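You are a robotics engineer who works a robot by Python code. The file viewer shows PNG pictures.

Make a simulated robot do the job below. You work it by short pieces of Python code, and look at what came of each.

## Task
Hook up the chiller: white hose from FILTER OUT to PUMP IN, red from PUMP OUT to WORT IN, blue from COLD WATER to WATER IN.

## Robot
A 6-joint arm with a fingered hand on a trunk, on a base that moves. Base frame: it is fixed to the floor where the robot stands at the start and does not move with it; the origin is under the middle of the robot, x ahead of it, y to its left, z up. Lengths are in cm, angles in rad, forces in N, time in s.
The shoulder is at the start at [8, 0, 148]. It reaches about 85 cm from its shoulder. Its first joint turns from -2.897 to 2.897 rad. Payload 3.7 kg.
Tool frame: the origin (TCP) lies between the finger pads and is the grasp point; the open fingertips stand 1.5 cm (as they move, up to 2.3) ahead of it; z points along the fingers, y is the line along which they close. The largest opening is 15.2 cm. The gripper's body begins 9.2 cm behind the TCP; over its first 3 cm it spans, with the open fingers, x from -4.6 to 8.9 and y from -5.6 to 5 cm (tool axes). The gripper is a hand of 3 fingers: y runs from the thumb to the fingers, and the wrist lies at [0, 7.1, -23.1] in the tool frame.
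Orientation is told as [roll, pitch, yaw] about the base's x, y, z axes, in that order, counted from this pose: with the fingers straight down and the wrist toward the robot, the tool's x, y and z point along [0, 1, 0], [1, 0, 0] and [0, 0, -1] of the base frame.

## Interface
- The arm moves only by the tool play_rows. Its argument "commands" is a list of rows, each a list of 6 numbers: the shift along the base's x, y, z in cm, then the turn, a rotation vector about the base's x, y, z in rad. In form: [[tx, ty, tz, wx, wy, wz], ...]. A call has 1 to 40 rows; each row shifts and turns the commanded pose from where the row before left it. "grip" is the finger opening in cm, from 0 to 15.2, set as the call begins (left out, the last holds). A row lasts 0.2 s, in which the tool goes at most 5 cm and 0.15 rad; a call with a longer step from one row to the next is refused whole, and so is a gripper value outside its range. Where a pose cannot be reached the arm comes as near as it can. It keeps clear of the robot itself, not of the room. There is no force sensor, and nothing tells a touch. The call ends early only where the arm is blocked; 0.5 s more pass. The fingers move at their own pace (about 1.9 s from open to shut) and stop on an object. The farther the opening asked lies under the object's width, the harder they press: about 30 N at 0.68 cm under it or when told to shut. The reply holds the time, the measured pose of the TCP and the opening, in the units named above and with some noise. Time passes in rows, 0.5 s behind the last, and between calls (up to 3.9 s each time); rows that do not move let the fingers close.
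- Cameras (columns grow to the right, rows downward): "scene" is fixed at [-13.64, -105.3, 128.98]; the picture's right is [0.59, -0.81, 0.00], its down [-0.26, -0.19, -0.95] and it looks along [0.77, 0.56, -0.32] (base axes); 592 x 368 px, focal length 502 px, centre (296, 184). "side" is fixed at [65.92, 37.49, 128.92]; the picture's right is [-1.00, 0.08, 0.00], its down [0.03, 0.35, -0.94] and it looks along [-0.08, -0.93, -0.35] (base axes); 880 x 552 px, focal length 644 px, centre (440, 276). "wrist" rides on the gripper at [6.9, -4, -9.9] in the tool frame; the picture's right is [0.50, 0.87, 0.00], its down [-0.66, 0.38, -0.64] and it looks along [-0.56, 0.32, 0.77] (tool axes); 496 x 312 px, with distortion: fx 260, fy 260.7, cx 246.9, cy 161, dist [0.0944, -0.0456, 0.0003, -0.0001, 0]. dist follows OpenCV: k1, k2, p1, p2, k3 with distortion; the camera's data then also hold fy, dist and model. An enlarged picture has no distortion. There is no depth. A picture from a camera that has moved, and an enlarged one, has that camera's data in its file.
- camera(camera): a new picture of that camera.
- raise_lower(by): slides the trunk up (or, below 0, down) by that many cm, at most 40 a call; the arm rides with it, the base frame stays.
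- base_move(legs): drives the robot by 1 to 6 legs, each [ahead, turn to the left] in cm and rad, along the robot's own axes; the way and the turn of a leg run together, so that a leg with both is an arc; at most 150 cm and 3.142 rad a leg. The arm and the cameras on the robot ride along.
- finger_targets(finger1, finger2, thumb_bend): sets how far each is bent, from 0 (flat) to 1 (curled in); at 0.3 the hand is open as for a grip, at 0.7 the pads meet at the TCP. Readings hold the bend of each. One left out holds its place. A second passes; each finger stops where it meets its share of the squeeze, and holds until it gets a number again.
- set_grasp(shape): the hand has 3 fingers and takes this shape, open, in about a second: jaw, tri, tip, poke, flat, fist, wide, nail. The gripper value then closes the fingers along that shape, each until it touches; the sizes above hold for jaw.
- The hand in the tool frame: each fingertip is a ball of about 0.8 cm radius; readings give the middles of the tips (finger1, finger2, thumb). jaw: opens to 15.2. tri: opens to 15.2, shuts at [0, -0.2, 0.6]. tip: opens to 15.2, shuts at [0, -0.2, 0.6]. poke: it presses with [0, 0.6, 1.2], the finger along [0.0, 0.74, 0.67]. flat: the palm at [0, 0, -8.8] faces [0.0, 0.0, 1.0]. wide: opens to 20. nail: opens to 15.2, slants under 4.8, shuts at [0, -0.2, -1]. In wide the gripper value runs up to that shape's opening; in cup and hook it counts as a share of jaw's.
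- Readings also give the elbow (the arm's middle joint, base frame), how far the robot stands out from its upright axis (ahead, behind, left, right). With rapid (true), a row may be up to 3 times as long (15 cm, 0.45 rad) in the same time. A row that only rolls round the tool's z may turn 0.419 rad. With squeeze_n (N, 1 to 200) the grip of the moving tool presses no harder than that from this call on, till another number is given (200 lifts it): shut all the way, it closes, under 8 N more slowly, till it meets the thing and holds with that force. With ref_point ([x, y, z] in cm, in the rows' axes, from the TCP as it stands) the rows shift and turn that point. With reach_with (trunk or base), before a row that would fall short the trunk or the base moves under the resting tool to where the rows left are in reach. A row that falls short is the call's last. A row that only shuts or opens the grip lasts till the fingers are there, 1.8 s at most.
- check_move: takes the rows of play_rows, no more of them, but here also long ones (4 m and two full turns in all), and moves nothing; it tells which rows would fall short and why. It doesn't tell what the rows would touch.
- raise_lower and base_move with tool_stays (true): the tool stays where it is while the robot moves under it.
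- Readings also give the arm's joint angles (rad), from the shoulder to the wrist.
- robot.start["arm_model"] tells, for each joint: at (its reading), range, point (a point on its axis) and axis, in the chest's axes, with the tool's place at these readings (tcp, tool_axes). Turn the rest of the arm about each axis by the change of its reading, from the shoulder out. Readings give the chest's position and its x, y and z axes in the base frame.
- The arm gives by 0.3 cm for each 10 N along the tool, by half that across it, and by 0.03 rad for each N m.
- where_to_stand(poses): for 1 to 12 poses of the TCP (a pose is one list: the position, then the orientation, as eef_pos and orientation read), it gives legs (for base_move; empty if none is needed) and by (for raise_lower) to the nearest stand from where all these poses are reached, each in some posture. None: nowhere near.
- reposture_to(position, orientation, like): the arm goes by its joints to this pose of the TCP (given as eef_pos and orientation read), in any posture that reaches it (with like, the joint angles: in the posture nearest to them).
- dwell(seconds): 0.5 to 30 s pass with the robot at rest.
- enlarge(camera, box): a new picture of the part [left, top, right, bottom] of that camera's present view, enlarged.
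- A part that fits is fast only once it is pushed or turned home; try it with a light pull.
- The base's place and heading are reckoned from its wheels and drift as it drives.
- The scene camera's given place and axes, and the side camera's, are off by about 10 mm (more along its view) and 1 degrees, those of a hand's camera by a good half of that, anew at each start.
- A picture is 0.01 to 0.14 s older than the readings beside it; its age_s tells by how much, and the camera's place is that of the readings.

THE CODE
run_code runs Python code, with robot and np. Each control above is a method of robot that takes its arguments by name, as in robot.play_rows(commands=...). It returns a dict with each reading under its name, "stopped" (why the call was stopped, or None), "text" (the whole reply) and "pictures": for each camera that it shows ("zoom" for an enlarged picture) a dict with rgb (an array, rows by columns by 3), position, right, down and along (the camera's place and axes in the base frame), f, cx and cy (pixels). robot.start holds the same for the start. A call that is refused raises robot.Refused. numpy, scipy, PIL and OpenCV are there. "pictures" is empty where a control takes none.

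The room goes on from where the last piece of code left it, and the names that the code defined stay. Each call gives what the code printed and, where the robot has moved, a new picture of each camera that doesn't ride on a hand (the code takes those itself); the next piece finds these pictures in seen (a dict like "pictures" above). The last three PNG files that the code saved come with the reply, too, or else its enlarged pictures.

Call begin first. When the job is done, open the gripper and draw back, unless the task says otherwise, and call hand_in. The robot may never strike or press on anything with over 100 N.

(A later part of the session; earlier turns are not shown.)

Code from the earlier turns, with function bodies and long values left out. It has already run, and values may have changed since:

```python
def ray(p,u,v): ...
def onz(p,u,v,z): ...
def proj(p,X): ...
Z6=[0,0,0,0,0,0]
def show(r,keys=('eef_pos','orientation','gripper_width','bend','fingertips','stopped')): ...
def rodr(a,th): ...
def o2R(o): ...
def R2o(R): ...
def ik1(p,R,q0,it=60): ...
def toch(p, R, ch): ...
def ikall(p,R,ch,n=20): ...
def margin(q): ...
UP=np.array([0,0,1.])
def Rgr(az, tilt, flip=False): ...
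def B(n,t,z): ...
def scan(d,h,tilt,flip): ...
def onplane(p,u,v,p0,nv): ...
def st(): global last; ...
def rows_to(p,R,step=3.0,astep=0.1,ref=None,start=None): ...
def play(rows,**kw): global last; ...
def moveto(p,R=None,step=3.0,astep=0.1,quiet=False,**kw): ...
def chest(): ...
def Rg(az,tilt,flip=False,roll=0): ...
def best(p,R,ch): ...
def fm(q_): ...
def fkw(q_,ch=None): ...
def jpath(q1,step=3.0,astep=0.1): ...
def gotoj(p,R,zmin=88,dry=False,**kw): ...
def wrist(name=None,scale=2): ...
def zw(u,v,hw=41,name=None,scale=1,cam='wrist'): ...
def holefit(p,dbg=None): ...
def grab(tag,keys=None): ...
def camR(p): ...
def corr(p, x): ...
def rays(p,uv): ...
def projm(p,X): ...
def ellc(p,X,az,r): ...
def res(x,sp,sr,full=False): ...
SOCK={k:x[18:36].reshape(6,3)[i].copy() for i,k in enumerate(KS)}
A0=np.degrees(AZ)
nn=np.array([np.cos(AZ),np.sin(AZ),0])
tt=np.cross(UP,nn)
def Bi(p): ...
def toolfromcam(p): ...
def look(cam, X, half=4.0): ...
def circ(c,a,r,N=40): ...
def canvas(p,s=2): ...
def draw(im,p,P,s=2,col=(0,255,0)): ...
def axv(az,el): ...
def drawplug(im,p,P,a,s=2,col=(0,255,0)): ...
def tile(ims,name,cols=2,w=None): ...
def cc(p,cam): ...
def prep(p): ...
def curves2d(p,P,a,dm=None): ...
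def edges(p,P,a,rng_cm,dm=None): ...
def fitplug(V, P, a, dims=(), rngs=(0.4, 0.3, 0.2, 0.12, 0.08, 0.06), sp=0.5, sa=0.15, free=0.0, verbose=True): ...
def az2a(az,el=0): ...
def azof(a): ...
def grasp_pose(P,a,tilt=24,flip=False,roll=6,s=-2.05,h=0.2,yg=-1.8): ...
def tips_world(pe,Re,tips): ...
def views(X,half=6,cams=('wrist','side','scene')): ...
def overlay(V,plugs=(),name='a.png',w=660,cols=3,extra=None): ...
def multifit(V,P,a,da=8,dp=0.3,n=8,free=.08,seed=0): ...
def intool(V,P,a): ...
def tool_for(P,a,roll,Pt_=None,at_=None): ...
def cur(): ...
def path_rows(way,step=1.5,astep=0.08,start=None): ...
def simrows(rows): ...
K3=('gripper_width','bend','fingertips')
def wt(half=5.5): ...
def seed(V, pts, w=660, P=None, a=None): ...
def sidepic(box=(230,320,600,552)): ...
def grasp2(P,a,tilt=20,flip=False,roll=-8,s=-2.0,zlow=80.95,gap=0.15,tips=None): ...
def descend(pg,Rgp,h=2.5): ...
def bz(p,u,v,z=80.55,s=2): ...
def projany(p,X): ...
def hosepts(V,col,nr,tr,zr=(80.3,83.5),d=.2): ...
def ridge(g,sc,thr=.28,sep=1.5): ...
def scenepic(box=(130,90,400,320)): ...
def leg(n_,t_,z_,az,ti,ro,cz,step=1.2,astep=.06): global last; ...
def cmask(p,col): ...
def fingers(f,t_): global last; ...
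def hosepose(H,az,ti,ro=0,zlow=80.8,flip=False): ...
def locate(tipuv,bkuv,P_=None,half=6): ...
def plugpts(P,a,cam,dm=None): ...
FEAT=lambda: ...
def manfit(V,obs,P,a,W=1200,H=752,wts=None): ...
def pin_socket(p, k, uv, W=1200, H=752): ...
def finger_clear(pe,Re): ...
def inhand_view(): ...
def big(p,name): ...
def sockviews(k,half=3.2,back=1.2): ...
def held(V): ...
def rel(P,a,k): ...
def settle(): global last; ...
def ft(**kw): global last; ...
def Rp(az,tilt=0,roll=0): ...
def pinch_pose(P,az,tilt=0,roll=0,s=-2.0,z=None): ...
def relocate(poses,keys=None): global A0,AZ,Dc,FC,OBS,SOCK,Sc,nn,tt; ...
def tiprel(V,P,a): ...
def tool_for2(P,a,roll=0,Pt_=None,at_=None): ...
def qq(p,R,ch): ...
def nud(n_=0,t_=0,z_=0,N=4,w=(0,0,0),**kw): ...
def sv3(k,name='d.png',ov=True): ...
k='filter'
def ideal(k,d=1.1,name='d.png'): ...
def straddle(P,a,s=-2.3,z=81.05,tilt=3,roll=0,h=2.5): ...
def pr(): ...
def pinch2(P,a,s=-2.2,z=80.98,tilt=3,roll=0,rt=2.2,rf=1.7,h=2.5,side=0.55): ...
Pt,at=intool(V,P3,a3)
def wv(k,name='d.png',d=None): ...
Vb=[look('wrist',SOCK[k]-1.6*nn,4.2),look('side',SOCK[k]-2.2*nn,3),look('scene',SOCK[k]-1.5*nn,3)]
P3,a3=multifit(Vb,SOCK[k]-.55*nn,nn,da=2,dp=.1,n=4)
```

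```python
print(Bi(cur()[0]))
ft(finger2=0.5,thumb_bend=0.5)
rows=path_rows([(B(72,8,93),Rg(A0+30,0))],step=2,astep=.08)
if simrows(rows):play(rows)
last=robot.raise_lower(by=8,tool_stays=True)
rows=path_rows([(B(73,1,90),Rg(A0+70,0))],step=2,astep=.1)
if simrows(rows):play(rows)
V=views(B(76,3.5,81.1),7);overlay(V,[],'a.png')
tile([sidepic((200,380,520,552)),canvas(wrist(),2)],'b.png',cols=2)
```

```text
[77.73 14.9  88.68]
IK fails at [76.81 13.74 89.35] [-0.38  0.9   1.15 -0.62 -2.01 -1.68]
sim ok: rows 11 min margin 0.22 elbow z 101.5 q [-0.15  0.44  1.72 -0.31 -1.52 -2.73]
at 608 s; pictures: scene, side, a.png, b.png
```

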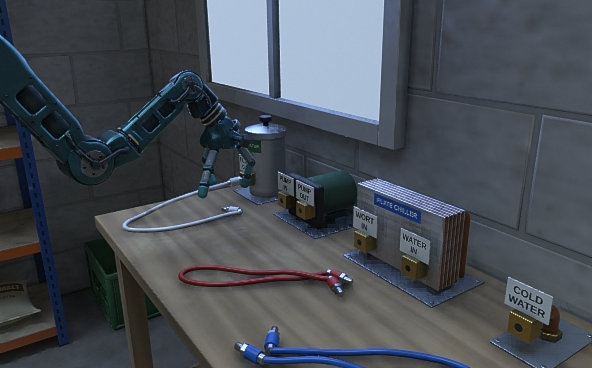

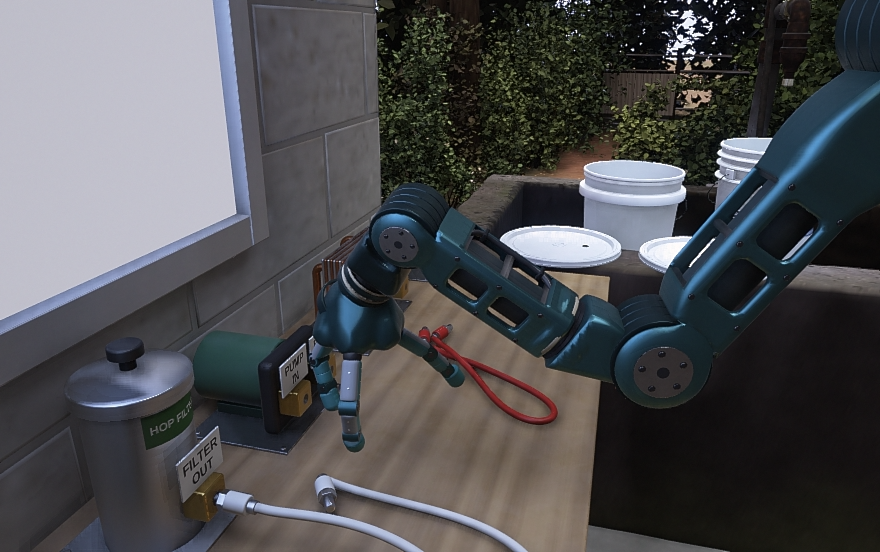

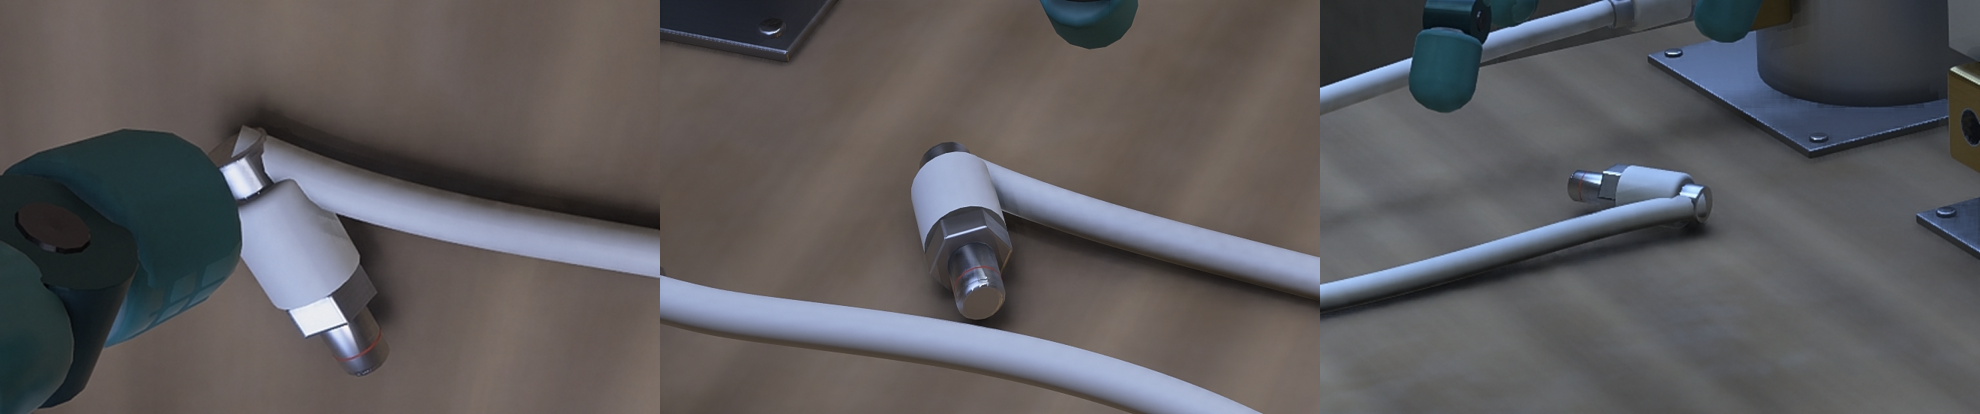

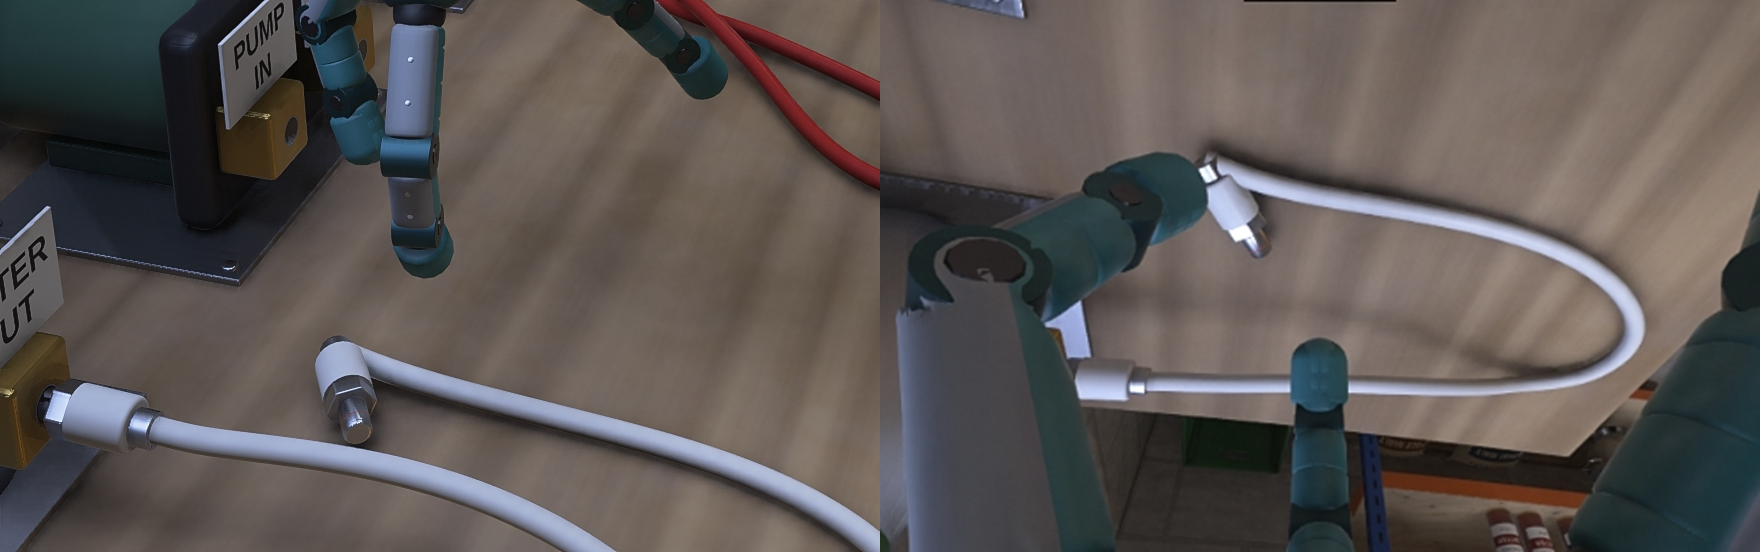

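```python
def onzp(p,uv,z,W=660,H=414):
    h,w=p['rgb'].shape[:2];return onz(p,(uv[0]+.5)*w/W-.5,(uv[1]+.5)*h/H-.5,z)
tip=onzp(V[0],(368,360),81.15);bk=onzp(V[0],(238,148),81.15);a_=(tip-bk)/np.linalg.norm(tip-bk)
P2,a2=multifit(V,tip-1.6*a_,a_,da=5,dp=.3,n=8)
print([Bi(onzp(V[0],uv,z)).round(1).tolist() for uv,z in [((300,170),81),((380,200),80.8),((500,230),80.6),((650,250),80.55)]])
overlay(V,[(P2,a2)],'a.png')
```

```text
score 181.0 P [75.5   5.65 81.15] az 124.3 el -1.0 n [51, 85, 85] off [-0.0, 0.07, -0.03, -0.02, -0.06, 0.02] {}
[[76.6, 2.9, 81.0], [75.0, 3.4, 80.8], [72.4, 3.7, 80.6], [69.1, 3.6, 80.6]]
at 608 s; pictures: a.png
```

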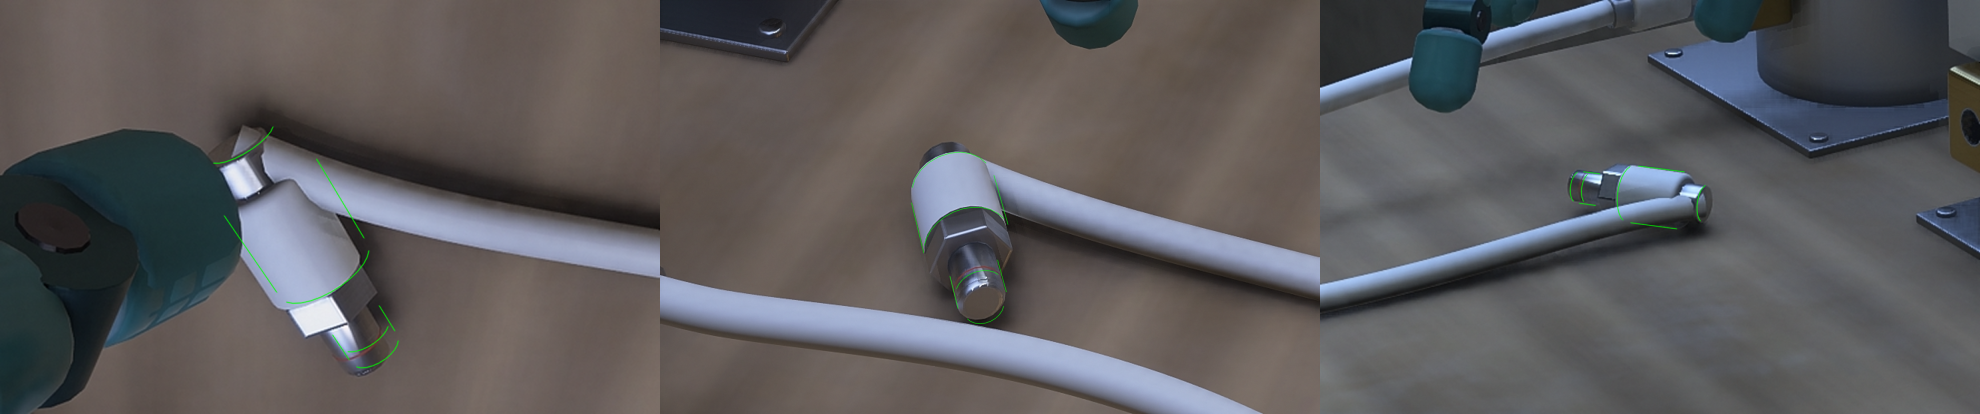

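```python
play([Z6],squeeze_n=20)
fingers(0.70,0.575)
H=B(71.8,3.72,80.6)
pg,Rgp=hosepose(H,-2,0,zlow=80.85)
rows=path_rows([(pg+4*UP,Rgp)],step=1.5,astep=.1)
if simrows(rows):
    play(rows);descend(pg,Rgp)
    V=views(H+2*nn,7);overlay(V,[],'a.png')
```

```text
{'gripper_width': 2.35, 'bend': [0.7, 0.69, 0.57], 'fingertips': [[0.78, 0.4, 0.59], [-0.8, 0.52, 0.59], [0.0, -3.24, 0.58]]}
[[71.08  5.54 80.85]
 [72.66  5.6  80.85]
 [71.73  1.87 80.86]]
sim ok: rows 13 min margin 0.03 elbow z 101.5 q [-0.31  0.62  1.2  -0.72 -1.98 -1.47]
at [ 69.11 -20.46  83.85] err [ 0.04 -0.05 -0.09] aerr [0.005, 0.006, -0.003] q [-0.304, 0.623, 0.0, 1.147, -0.705, -1.944, -1.44] chz 130.96
off [-0.07  0.04  0.22]
at 617 s; pictures: scene, side, a.png
```

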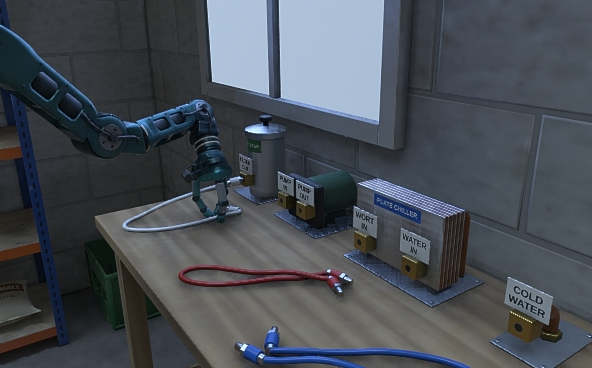

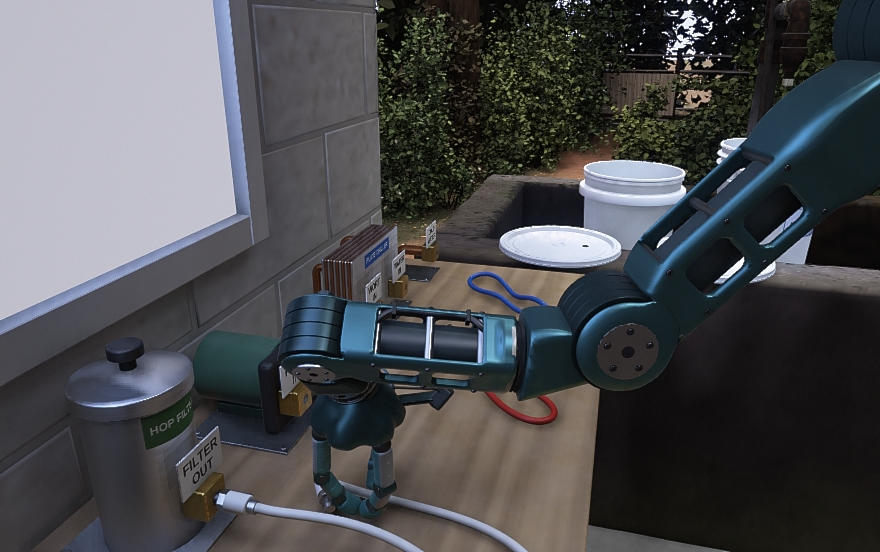

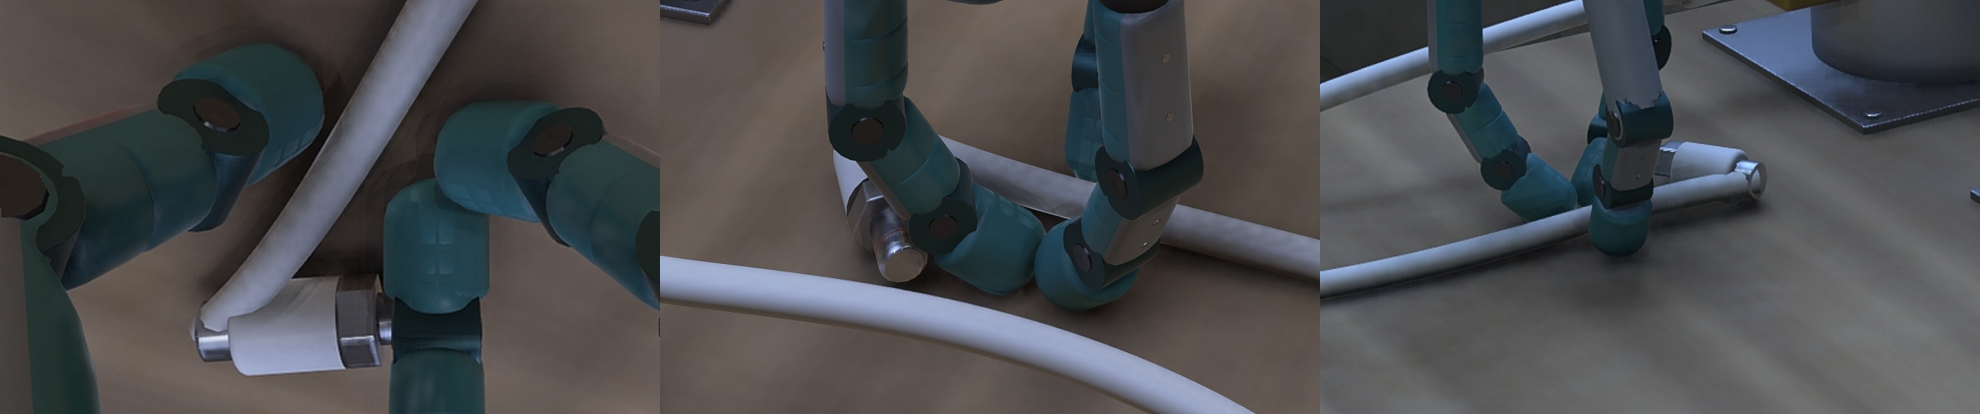

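```python
nud(0,-0.45,0,2)
ft(thumb_bend=0.73);settle();show(last,K3)
last=robot.raise_lower(by=3)
V=views(H+3*nn+2*UP,7);overlay(V,[],'a.png')
last=robot.raise_lower(by=5);show(last,K3)
V=views(H+3*nn+6*UP,8);overlay(V,[],'b.png')
```

```text
{'gripper_width': 0.95, 'bend': [0.69, 0.69, 0.68], 'fingertips': [[0.73, 0.57, 0.65], [-0.78, 0.43, 0.71], [0.02, -1.78, 1.02]]}
{'gripper_width': 0.93, 'bend': [0.69, 0.69, 0.69], 'fingertips': [[0.76, 0.46, 0.76], [-0.78, 0.43, 0.71], [0.02, -1.78, 1.02]]}
at 622 s; pictures: scene, side, a.png, b.png
```

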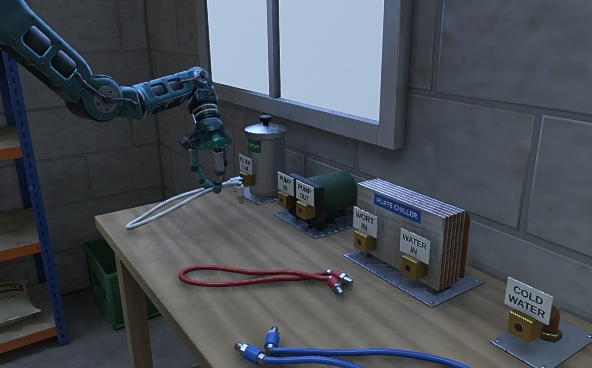

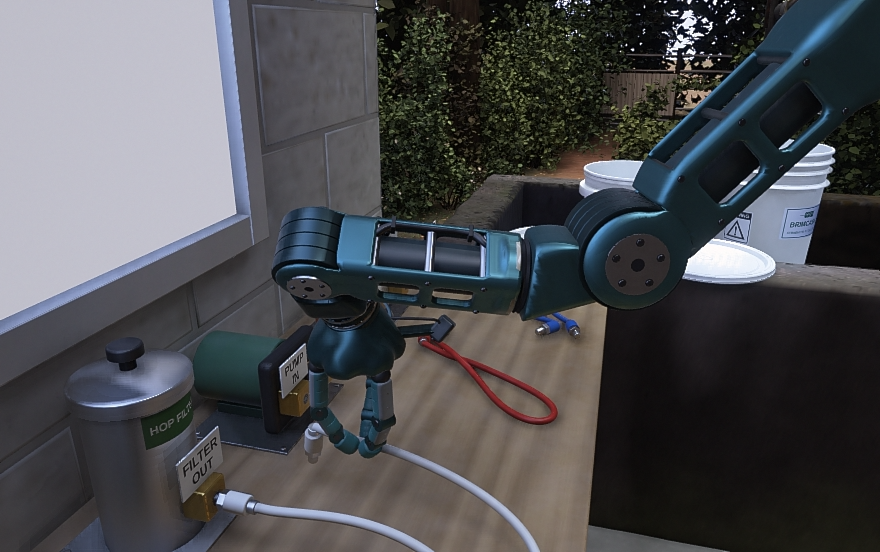

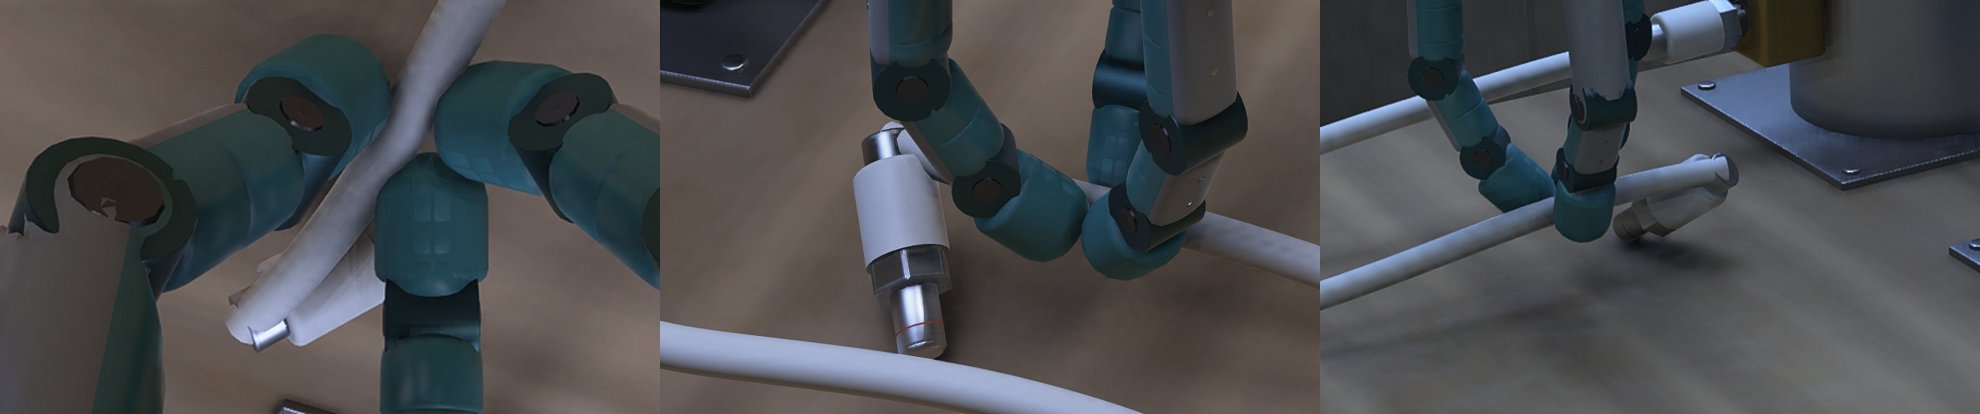

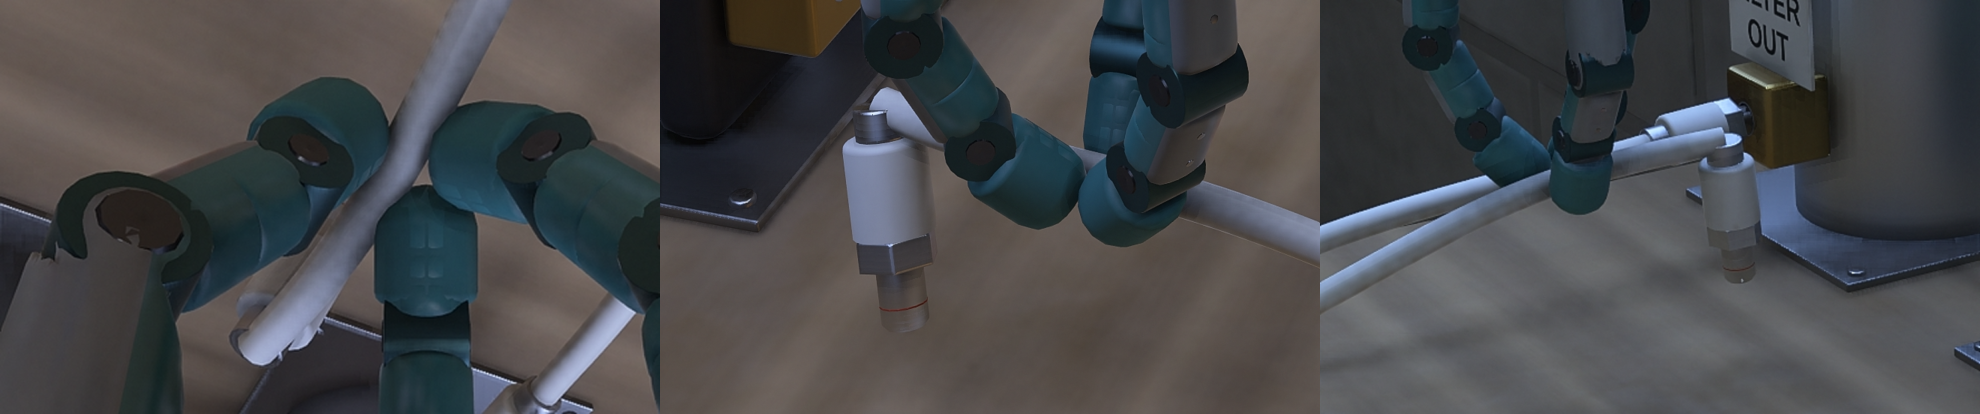

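```python
def laydown(az,drop,L=5.6,end=78):
    a=az2a(az);rows=[[0,0,-drop/3,0,0,0]]*3;th=np.radians(np.linspace(0,end,9))
    X=[-L*np.sin(t_)*a+L*np.cos(t_)*UP for t_ in th]
    rows+=[[*(X[i+1]-X[i]),0,0,0] for i in range(8)];return rows
pe,Re=cur();print(Bi(pe))
rows=path_rows([(pe+2.5*nn-8.5*tt,rodr(UP,np.radians(-4))@Re)],step=1.0,astep=.05,start=(pe,Re))
if simrows(rows+laydown(0,2.3)):
    play(rows);last=robot.dwell(seconds=1)
    V=views(cur()[0]+4*nn-3*UP,8);overlay(V,[],'a.png')
```

```text
[71.84  4.65 89.48]
sim ok: rows 20 min margin 0.14 elbow z 109.7 q [-0.13  0.46  1.09 -0.68 -1.7  -1.38]
at 630 s; pictures: scene, side, a.png
```

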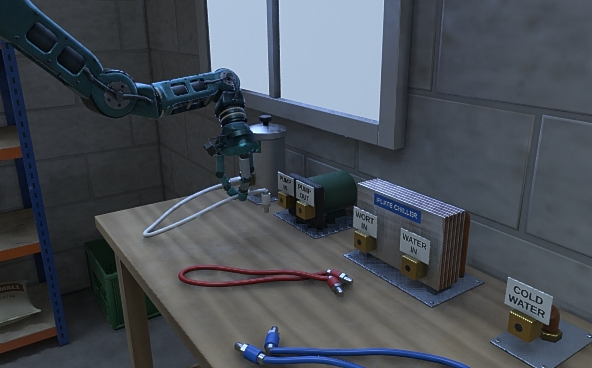

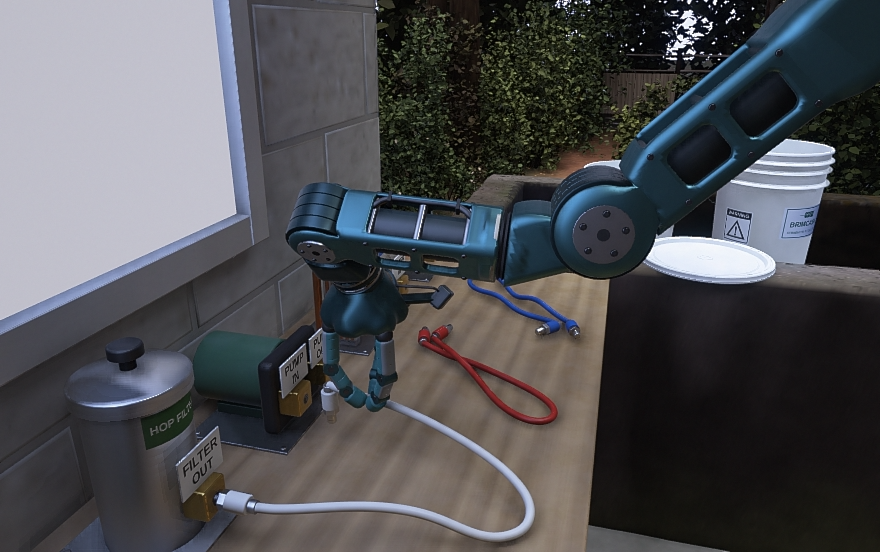

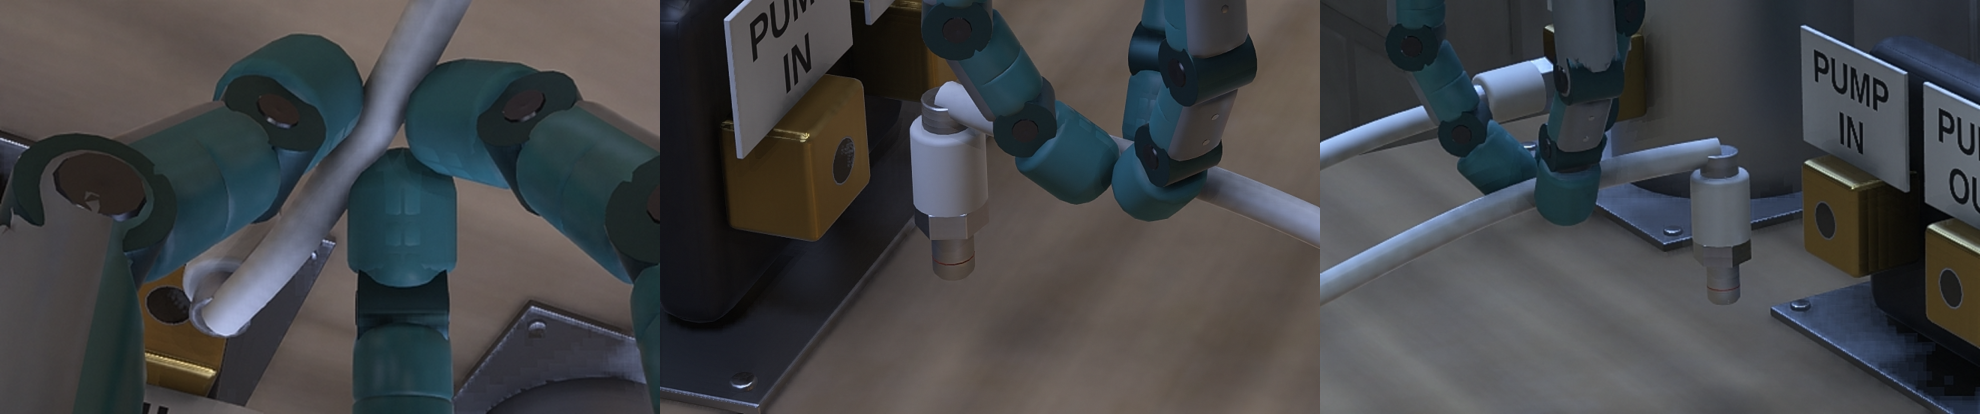

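```python
def tri(V,pts,W=660,H=414):
    A=np.zeros((3,3));b=np.zeros(3)
    for i,uv in pts:
        p=V[i];h,w=p['rgb'].shape[:2];o,d=ray(p,(uv[0]%W+.5)*w/W-.5,(uv[1]%H+.5)*h/H-.5);d=d/np.linalg.norm(d);M=np.eye(3)-np.outer(d,d);A+=M;b+=M@o
    return np.linalg.solve(A,b)
T=tri(V,[(1,(954,268)),(2,(1723,299))]);F=tri(V,[(1,(945,100)),(2,(1720,152))]);print(Bi(T),Bi(F))
rows=laydown(0,T[2]-80.05+0.1)
if simrows(rows):
    play(rows);print(tips_world(*cur(),np.array(last['fingertips'])))
    V=views(B(76,-6,81.2),8);overlay(V,[],'a.png')
```

```text
[80.19 -5.65 83.24] [80.18 -5.64 88.74]
sim ok: rows 11 min margin 0.27 elbow z 110.0 q [-0.13  0.47  1.03 -0.68 -1.67 -1.36]
[[67.89 -3.47 81.29]
 [69.5  -3.74 81.27]
 [68.47 -5.86 80.97]]
at 634 s; pictures: scene, side, a.png
```

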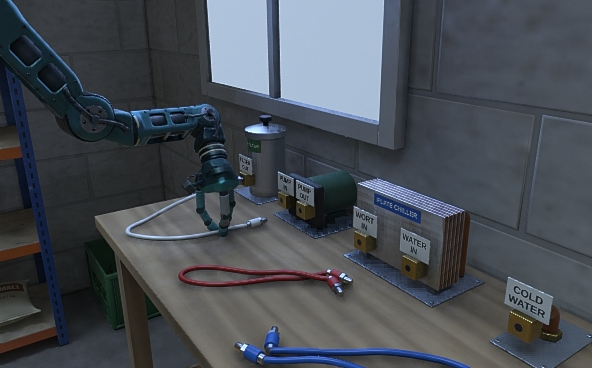

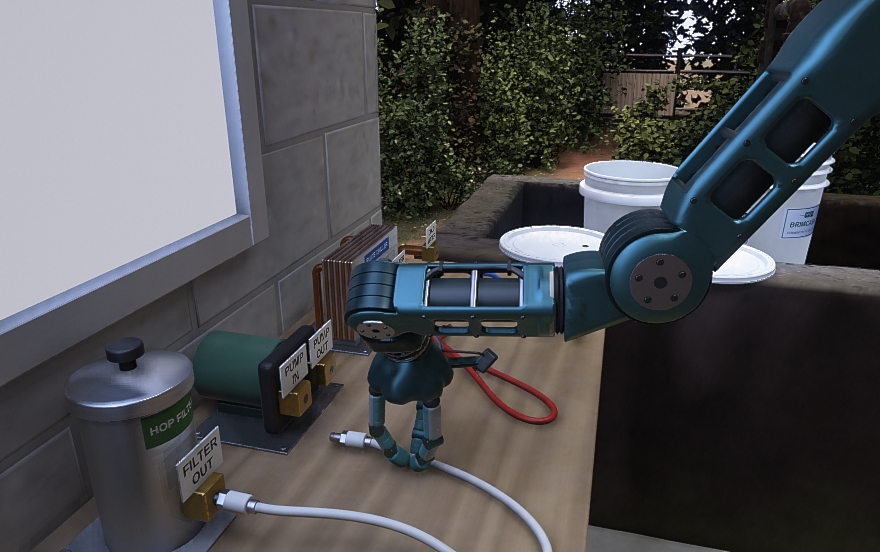

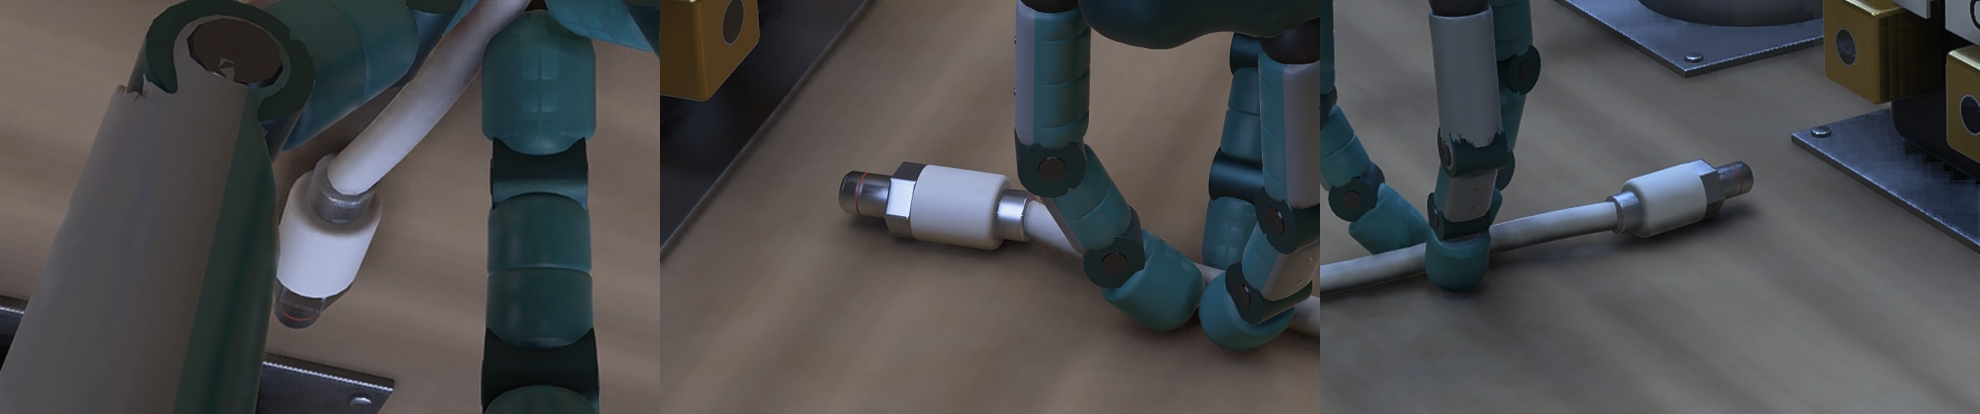

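```python
ft(thumb_bend=0.55);show(last,K3)
nud(0,0.4,0,1);nud(0,0,4,3)
def pinchshape(th=0.635,f2=0.575):
    ft(finger1=0.0,finger2=0.5,thumb_bend=0.5);settle();ft(finger2=f2,thumb_bend=th);settle();pr()
pinchshape()
def hover(P,az,h=3.2,back=1.0,left=-0.5):
    a=az2a(az);p,R=pinch_pose(P,az-5,4,6,s=-2.3-back,z=81.1+h);p=p+left*np.cross(UP,a)
    rows=path_rows([(p,R)],step=1.5,astep=.1)
    if simrows(rows):play(rows);return True
if hover(B(78.7,-5.3,81.15),2):
    V=views(B(77,-5.4,81.1),6);overlay(V,[],'a.png')
```

```text
{'gripper_width': 3.43, 'bend': [0.7, 0.7, 0.57], 'fingertips': [[0.76, 0.5, 0.61], [-0.82, 0.45, 0.71], [0.0, -4.44, 1.11]]}
bend [0.0, 0.57, 0.63] f2 r 3.34 z 0.69  th r 2.12 z 0.52  gap 4.87 [[-2.86, 1.73, 0.69], [0.11, -2.12, 0.52]]
sim ok: rows 6 min margin 0.28 elbow z 109.3 q [-0.03  0.44  1.21 -0.55 -1.3  -1.92]
at 648 s; pictures: scene, side, a.png
```

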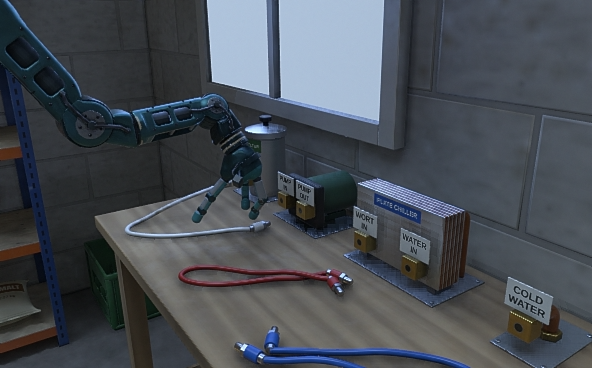

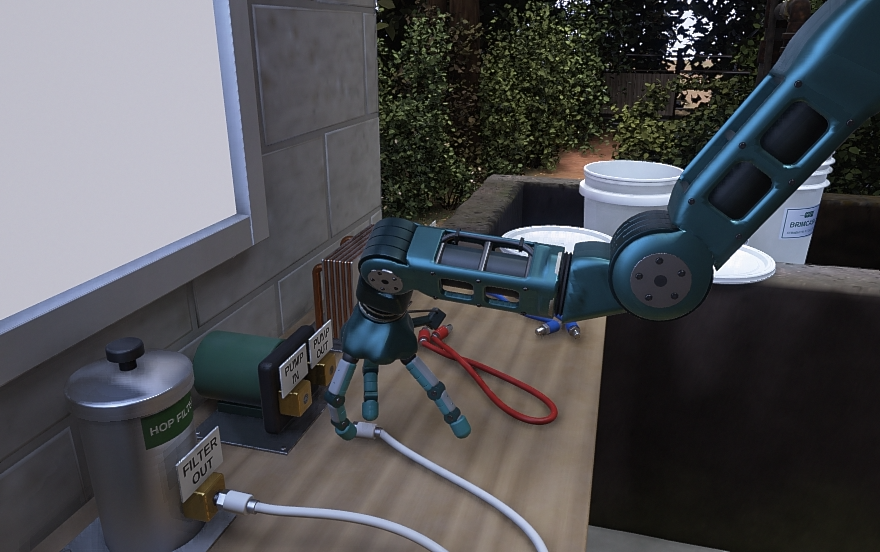

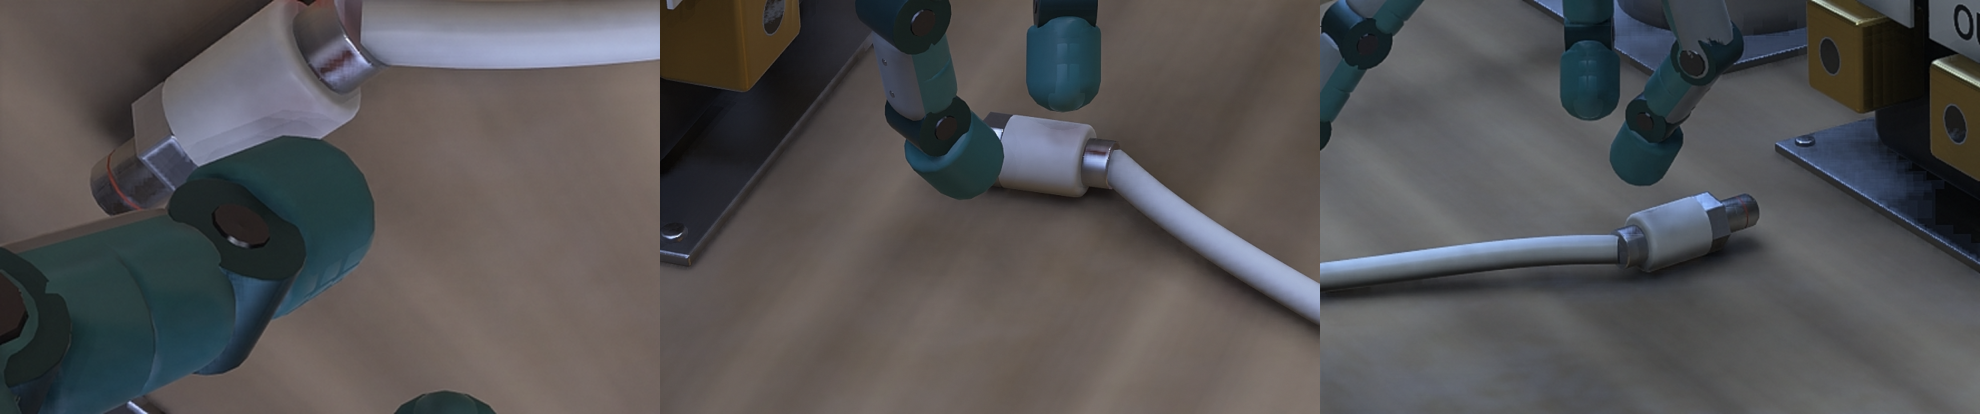

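```python
def seedfit(V,i,tipuv,bkuv,n=8):
    f=lambda uv:onzp(V[i],(uv[0]%660,uv[1]),81.15)
    tip,bk=f(tipuv),f(bkuv);a_=(tip-bk)/np.linalg.norm(tip-bk)
    return multifit(V,(tip+bk)/2+1.19*a_,a_,da=5,dp=.3,n=n)
P2,a2=seedfit(V,0,(108,192),(360,35))
hover(P2,azof(a2)-A0,left=-0.8)
V=views(P2-1.5*a2,6);P2,a2=multifit(V,P2,a2,da=3,dp=.15,n=5);overlay(V,[(P2,a2)],'a.png')
pg,Rgp=pinch2(P2,a2,s=-2.45,z=81.12,tilt=5,roll=6,rt=2.15,rf=1.75)
V=views(P2-1.5*a2,5);overlay(V,[(P2,a2)],'b.png')
```

```text
score 135.2 P [78.33 -7.74 81.16] az 2.7 el 0.5 n [64, 39, 87] off [-0.02, 0.04, 0.13, -0.15, -0.05, 0.04] {}
sim ok: rows 2 min margin 0.73 elbow z 109.2 q [ 0.04  0.43  1.23 -0.52 -1.26 -2.  ]
score 154.5 P [78.2  -7.94 81.25] az 2.9 el -0.1 n [27, 75, 74] off [0.01, 0.04, -0.05, -0.01, -0.04, 0.03] {}
sim ok: rows 1 min margin 0.80 elbow z 109.3 q [ 0.05  0.45  1.18 -0.51 -1.2  -2.  ]
dz -3.4 off [ 0.13 -0.13  0.13]
[[63.21 -7.91 82.06]
 [76.57 -5.12 81.54]
 [76.03 -9.92 81.1 ]]
at 652 s; pictures: scene, side, a.png, b.png
```

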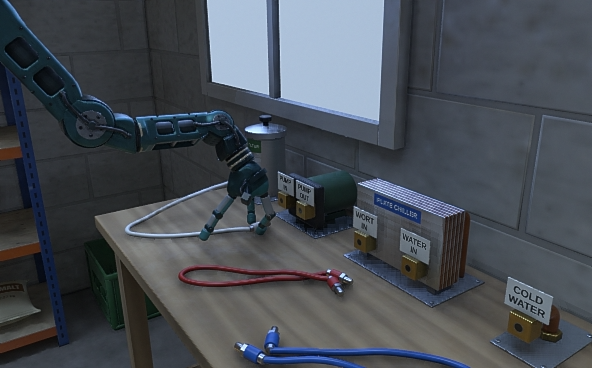

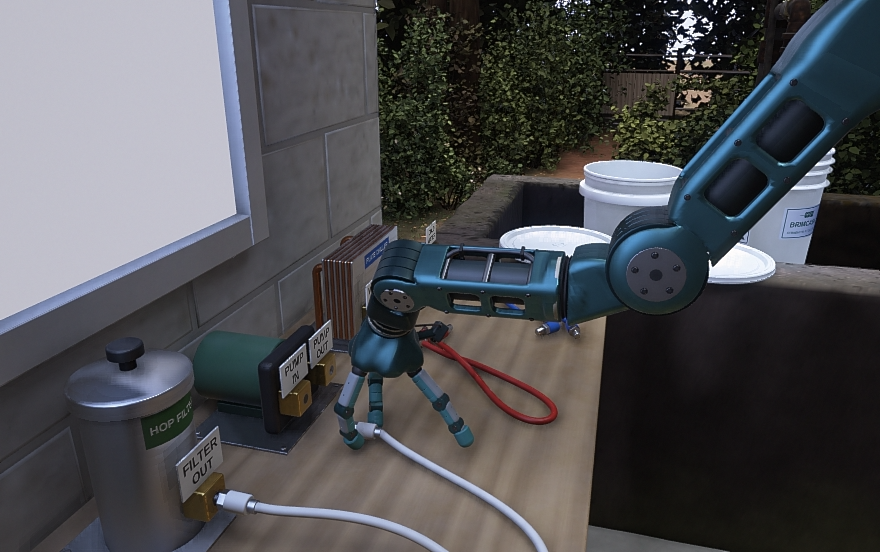

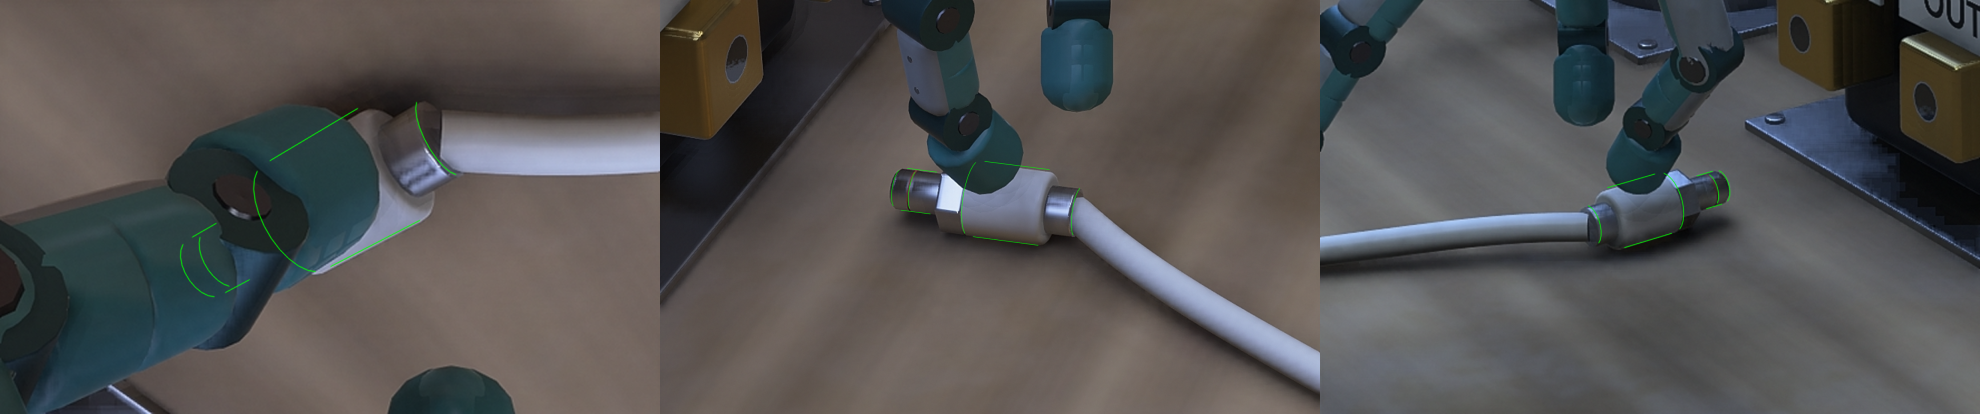

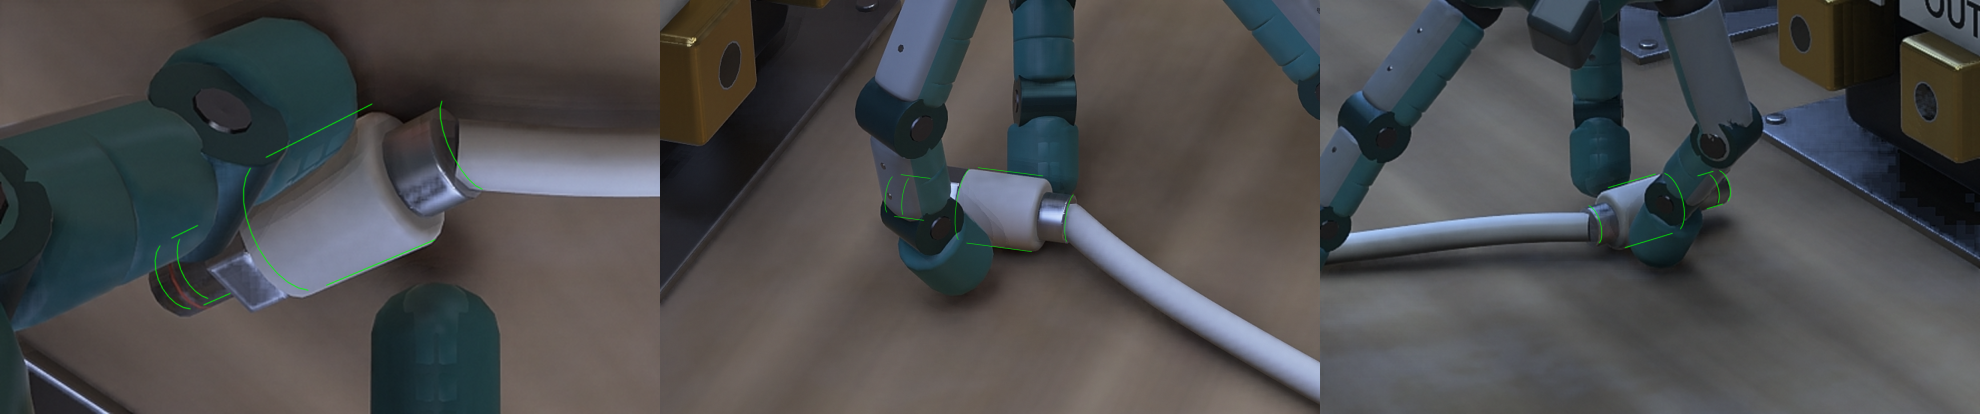

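```python
def closelift(P,a,dz=-0.14,dt=0.1,f2=0.72):
    global Pt,at,V,P3,a3
    lf=np.cross(UP,a);d=dt*lf+dz*UP
    play([[*(d/2),0,0,0]]*2,squeeze_n=40)
    ft(finger2=f2);pr();settle();pr()
    print(tips_world(*cur(),np.array(last['fingertips'])))
    nud(0,0,1.4,4);pr()
    pe,Re=cur();tp=np.array(last['fingertips']);M=(tp[1]+tp[2])/2;l=tp[1]-tp[2];fw=np.array([-l[1],l[0],0]);fw/=np.linalg.norm(fw)
    a0=Re@fw;a0[2]=0;a0/=np.linalg.norm(a0);P0=pe+Re@M+2.3*a0
    V=views(P0-1.5*a0,5)
    P3,a3=multifit(V,P0,a0,da=5,dp=.25,n=10);Pt,at=intool(V,P3,a3);tiprel(V,P3,a3)
    overlay(V,[(P3,a3)],'a.png')
closelift(P2,a2)
```

```text
bend [0.0, 0.68, 0.62] f2 r 1.17 z 0.76  th r 2.48 z 0.71  gap 3.28 [[-0.97, 0.65, 0.76], [0.0, -2.48, 0.71]]
bend [0.0, 0.65, 0.65] f2 r 1.61 z 0.75  th r 1.96 z 0.64  gap 3.07 [[-1.4, 0.8, 0.75], [-0.07, -1.96, 0.64]]
[[63.07 -7.86 82.14]
 [75.63 -6.58 81.37]
 [75.8  -9.63 81.18]]
bend [0.0, 0.64, 0.65] f2 r 1.77 z 0.95  th r 1.85 z 0.74  gap 3.15 [[-1.51, 0.92, 0.95], [-0.02, -1.85, 0.74]]
score 109.1 P [78.11 -7.72 82.19] az 3.3 el 0.7 n [37, 47, 42] off [-0.01, 0.04, -0.05, 0.02, -0.03, 0.04] {}
in tool [-3.02 -1.54  0.96] [-0.898, -0.432, 0.076]
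  s -15.07 lat 0.85 up 1.18  r 1.45
  s -2.42 lat 1.57 up -0.02  r 1.57
  s -2.58 lat -1.58 up -0.13  r 1.58
at 657 s; pictures: scene, side, a.png
```

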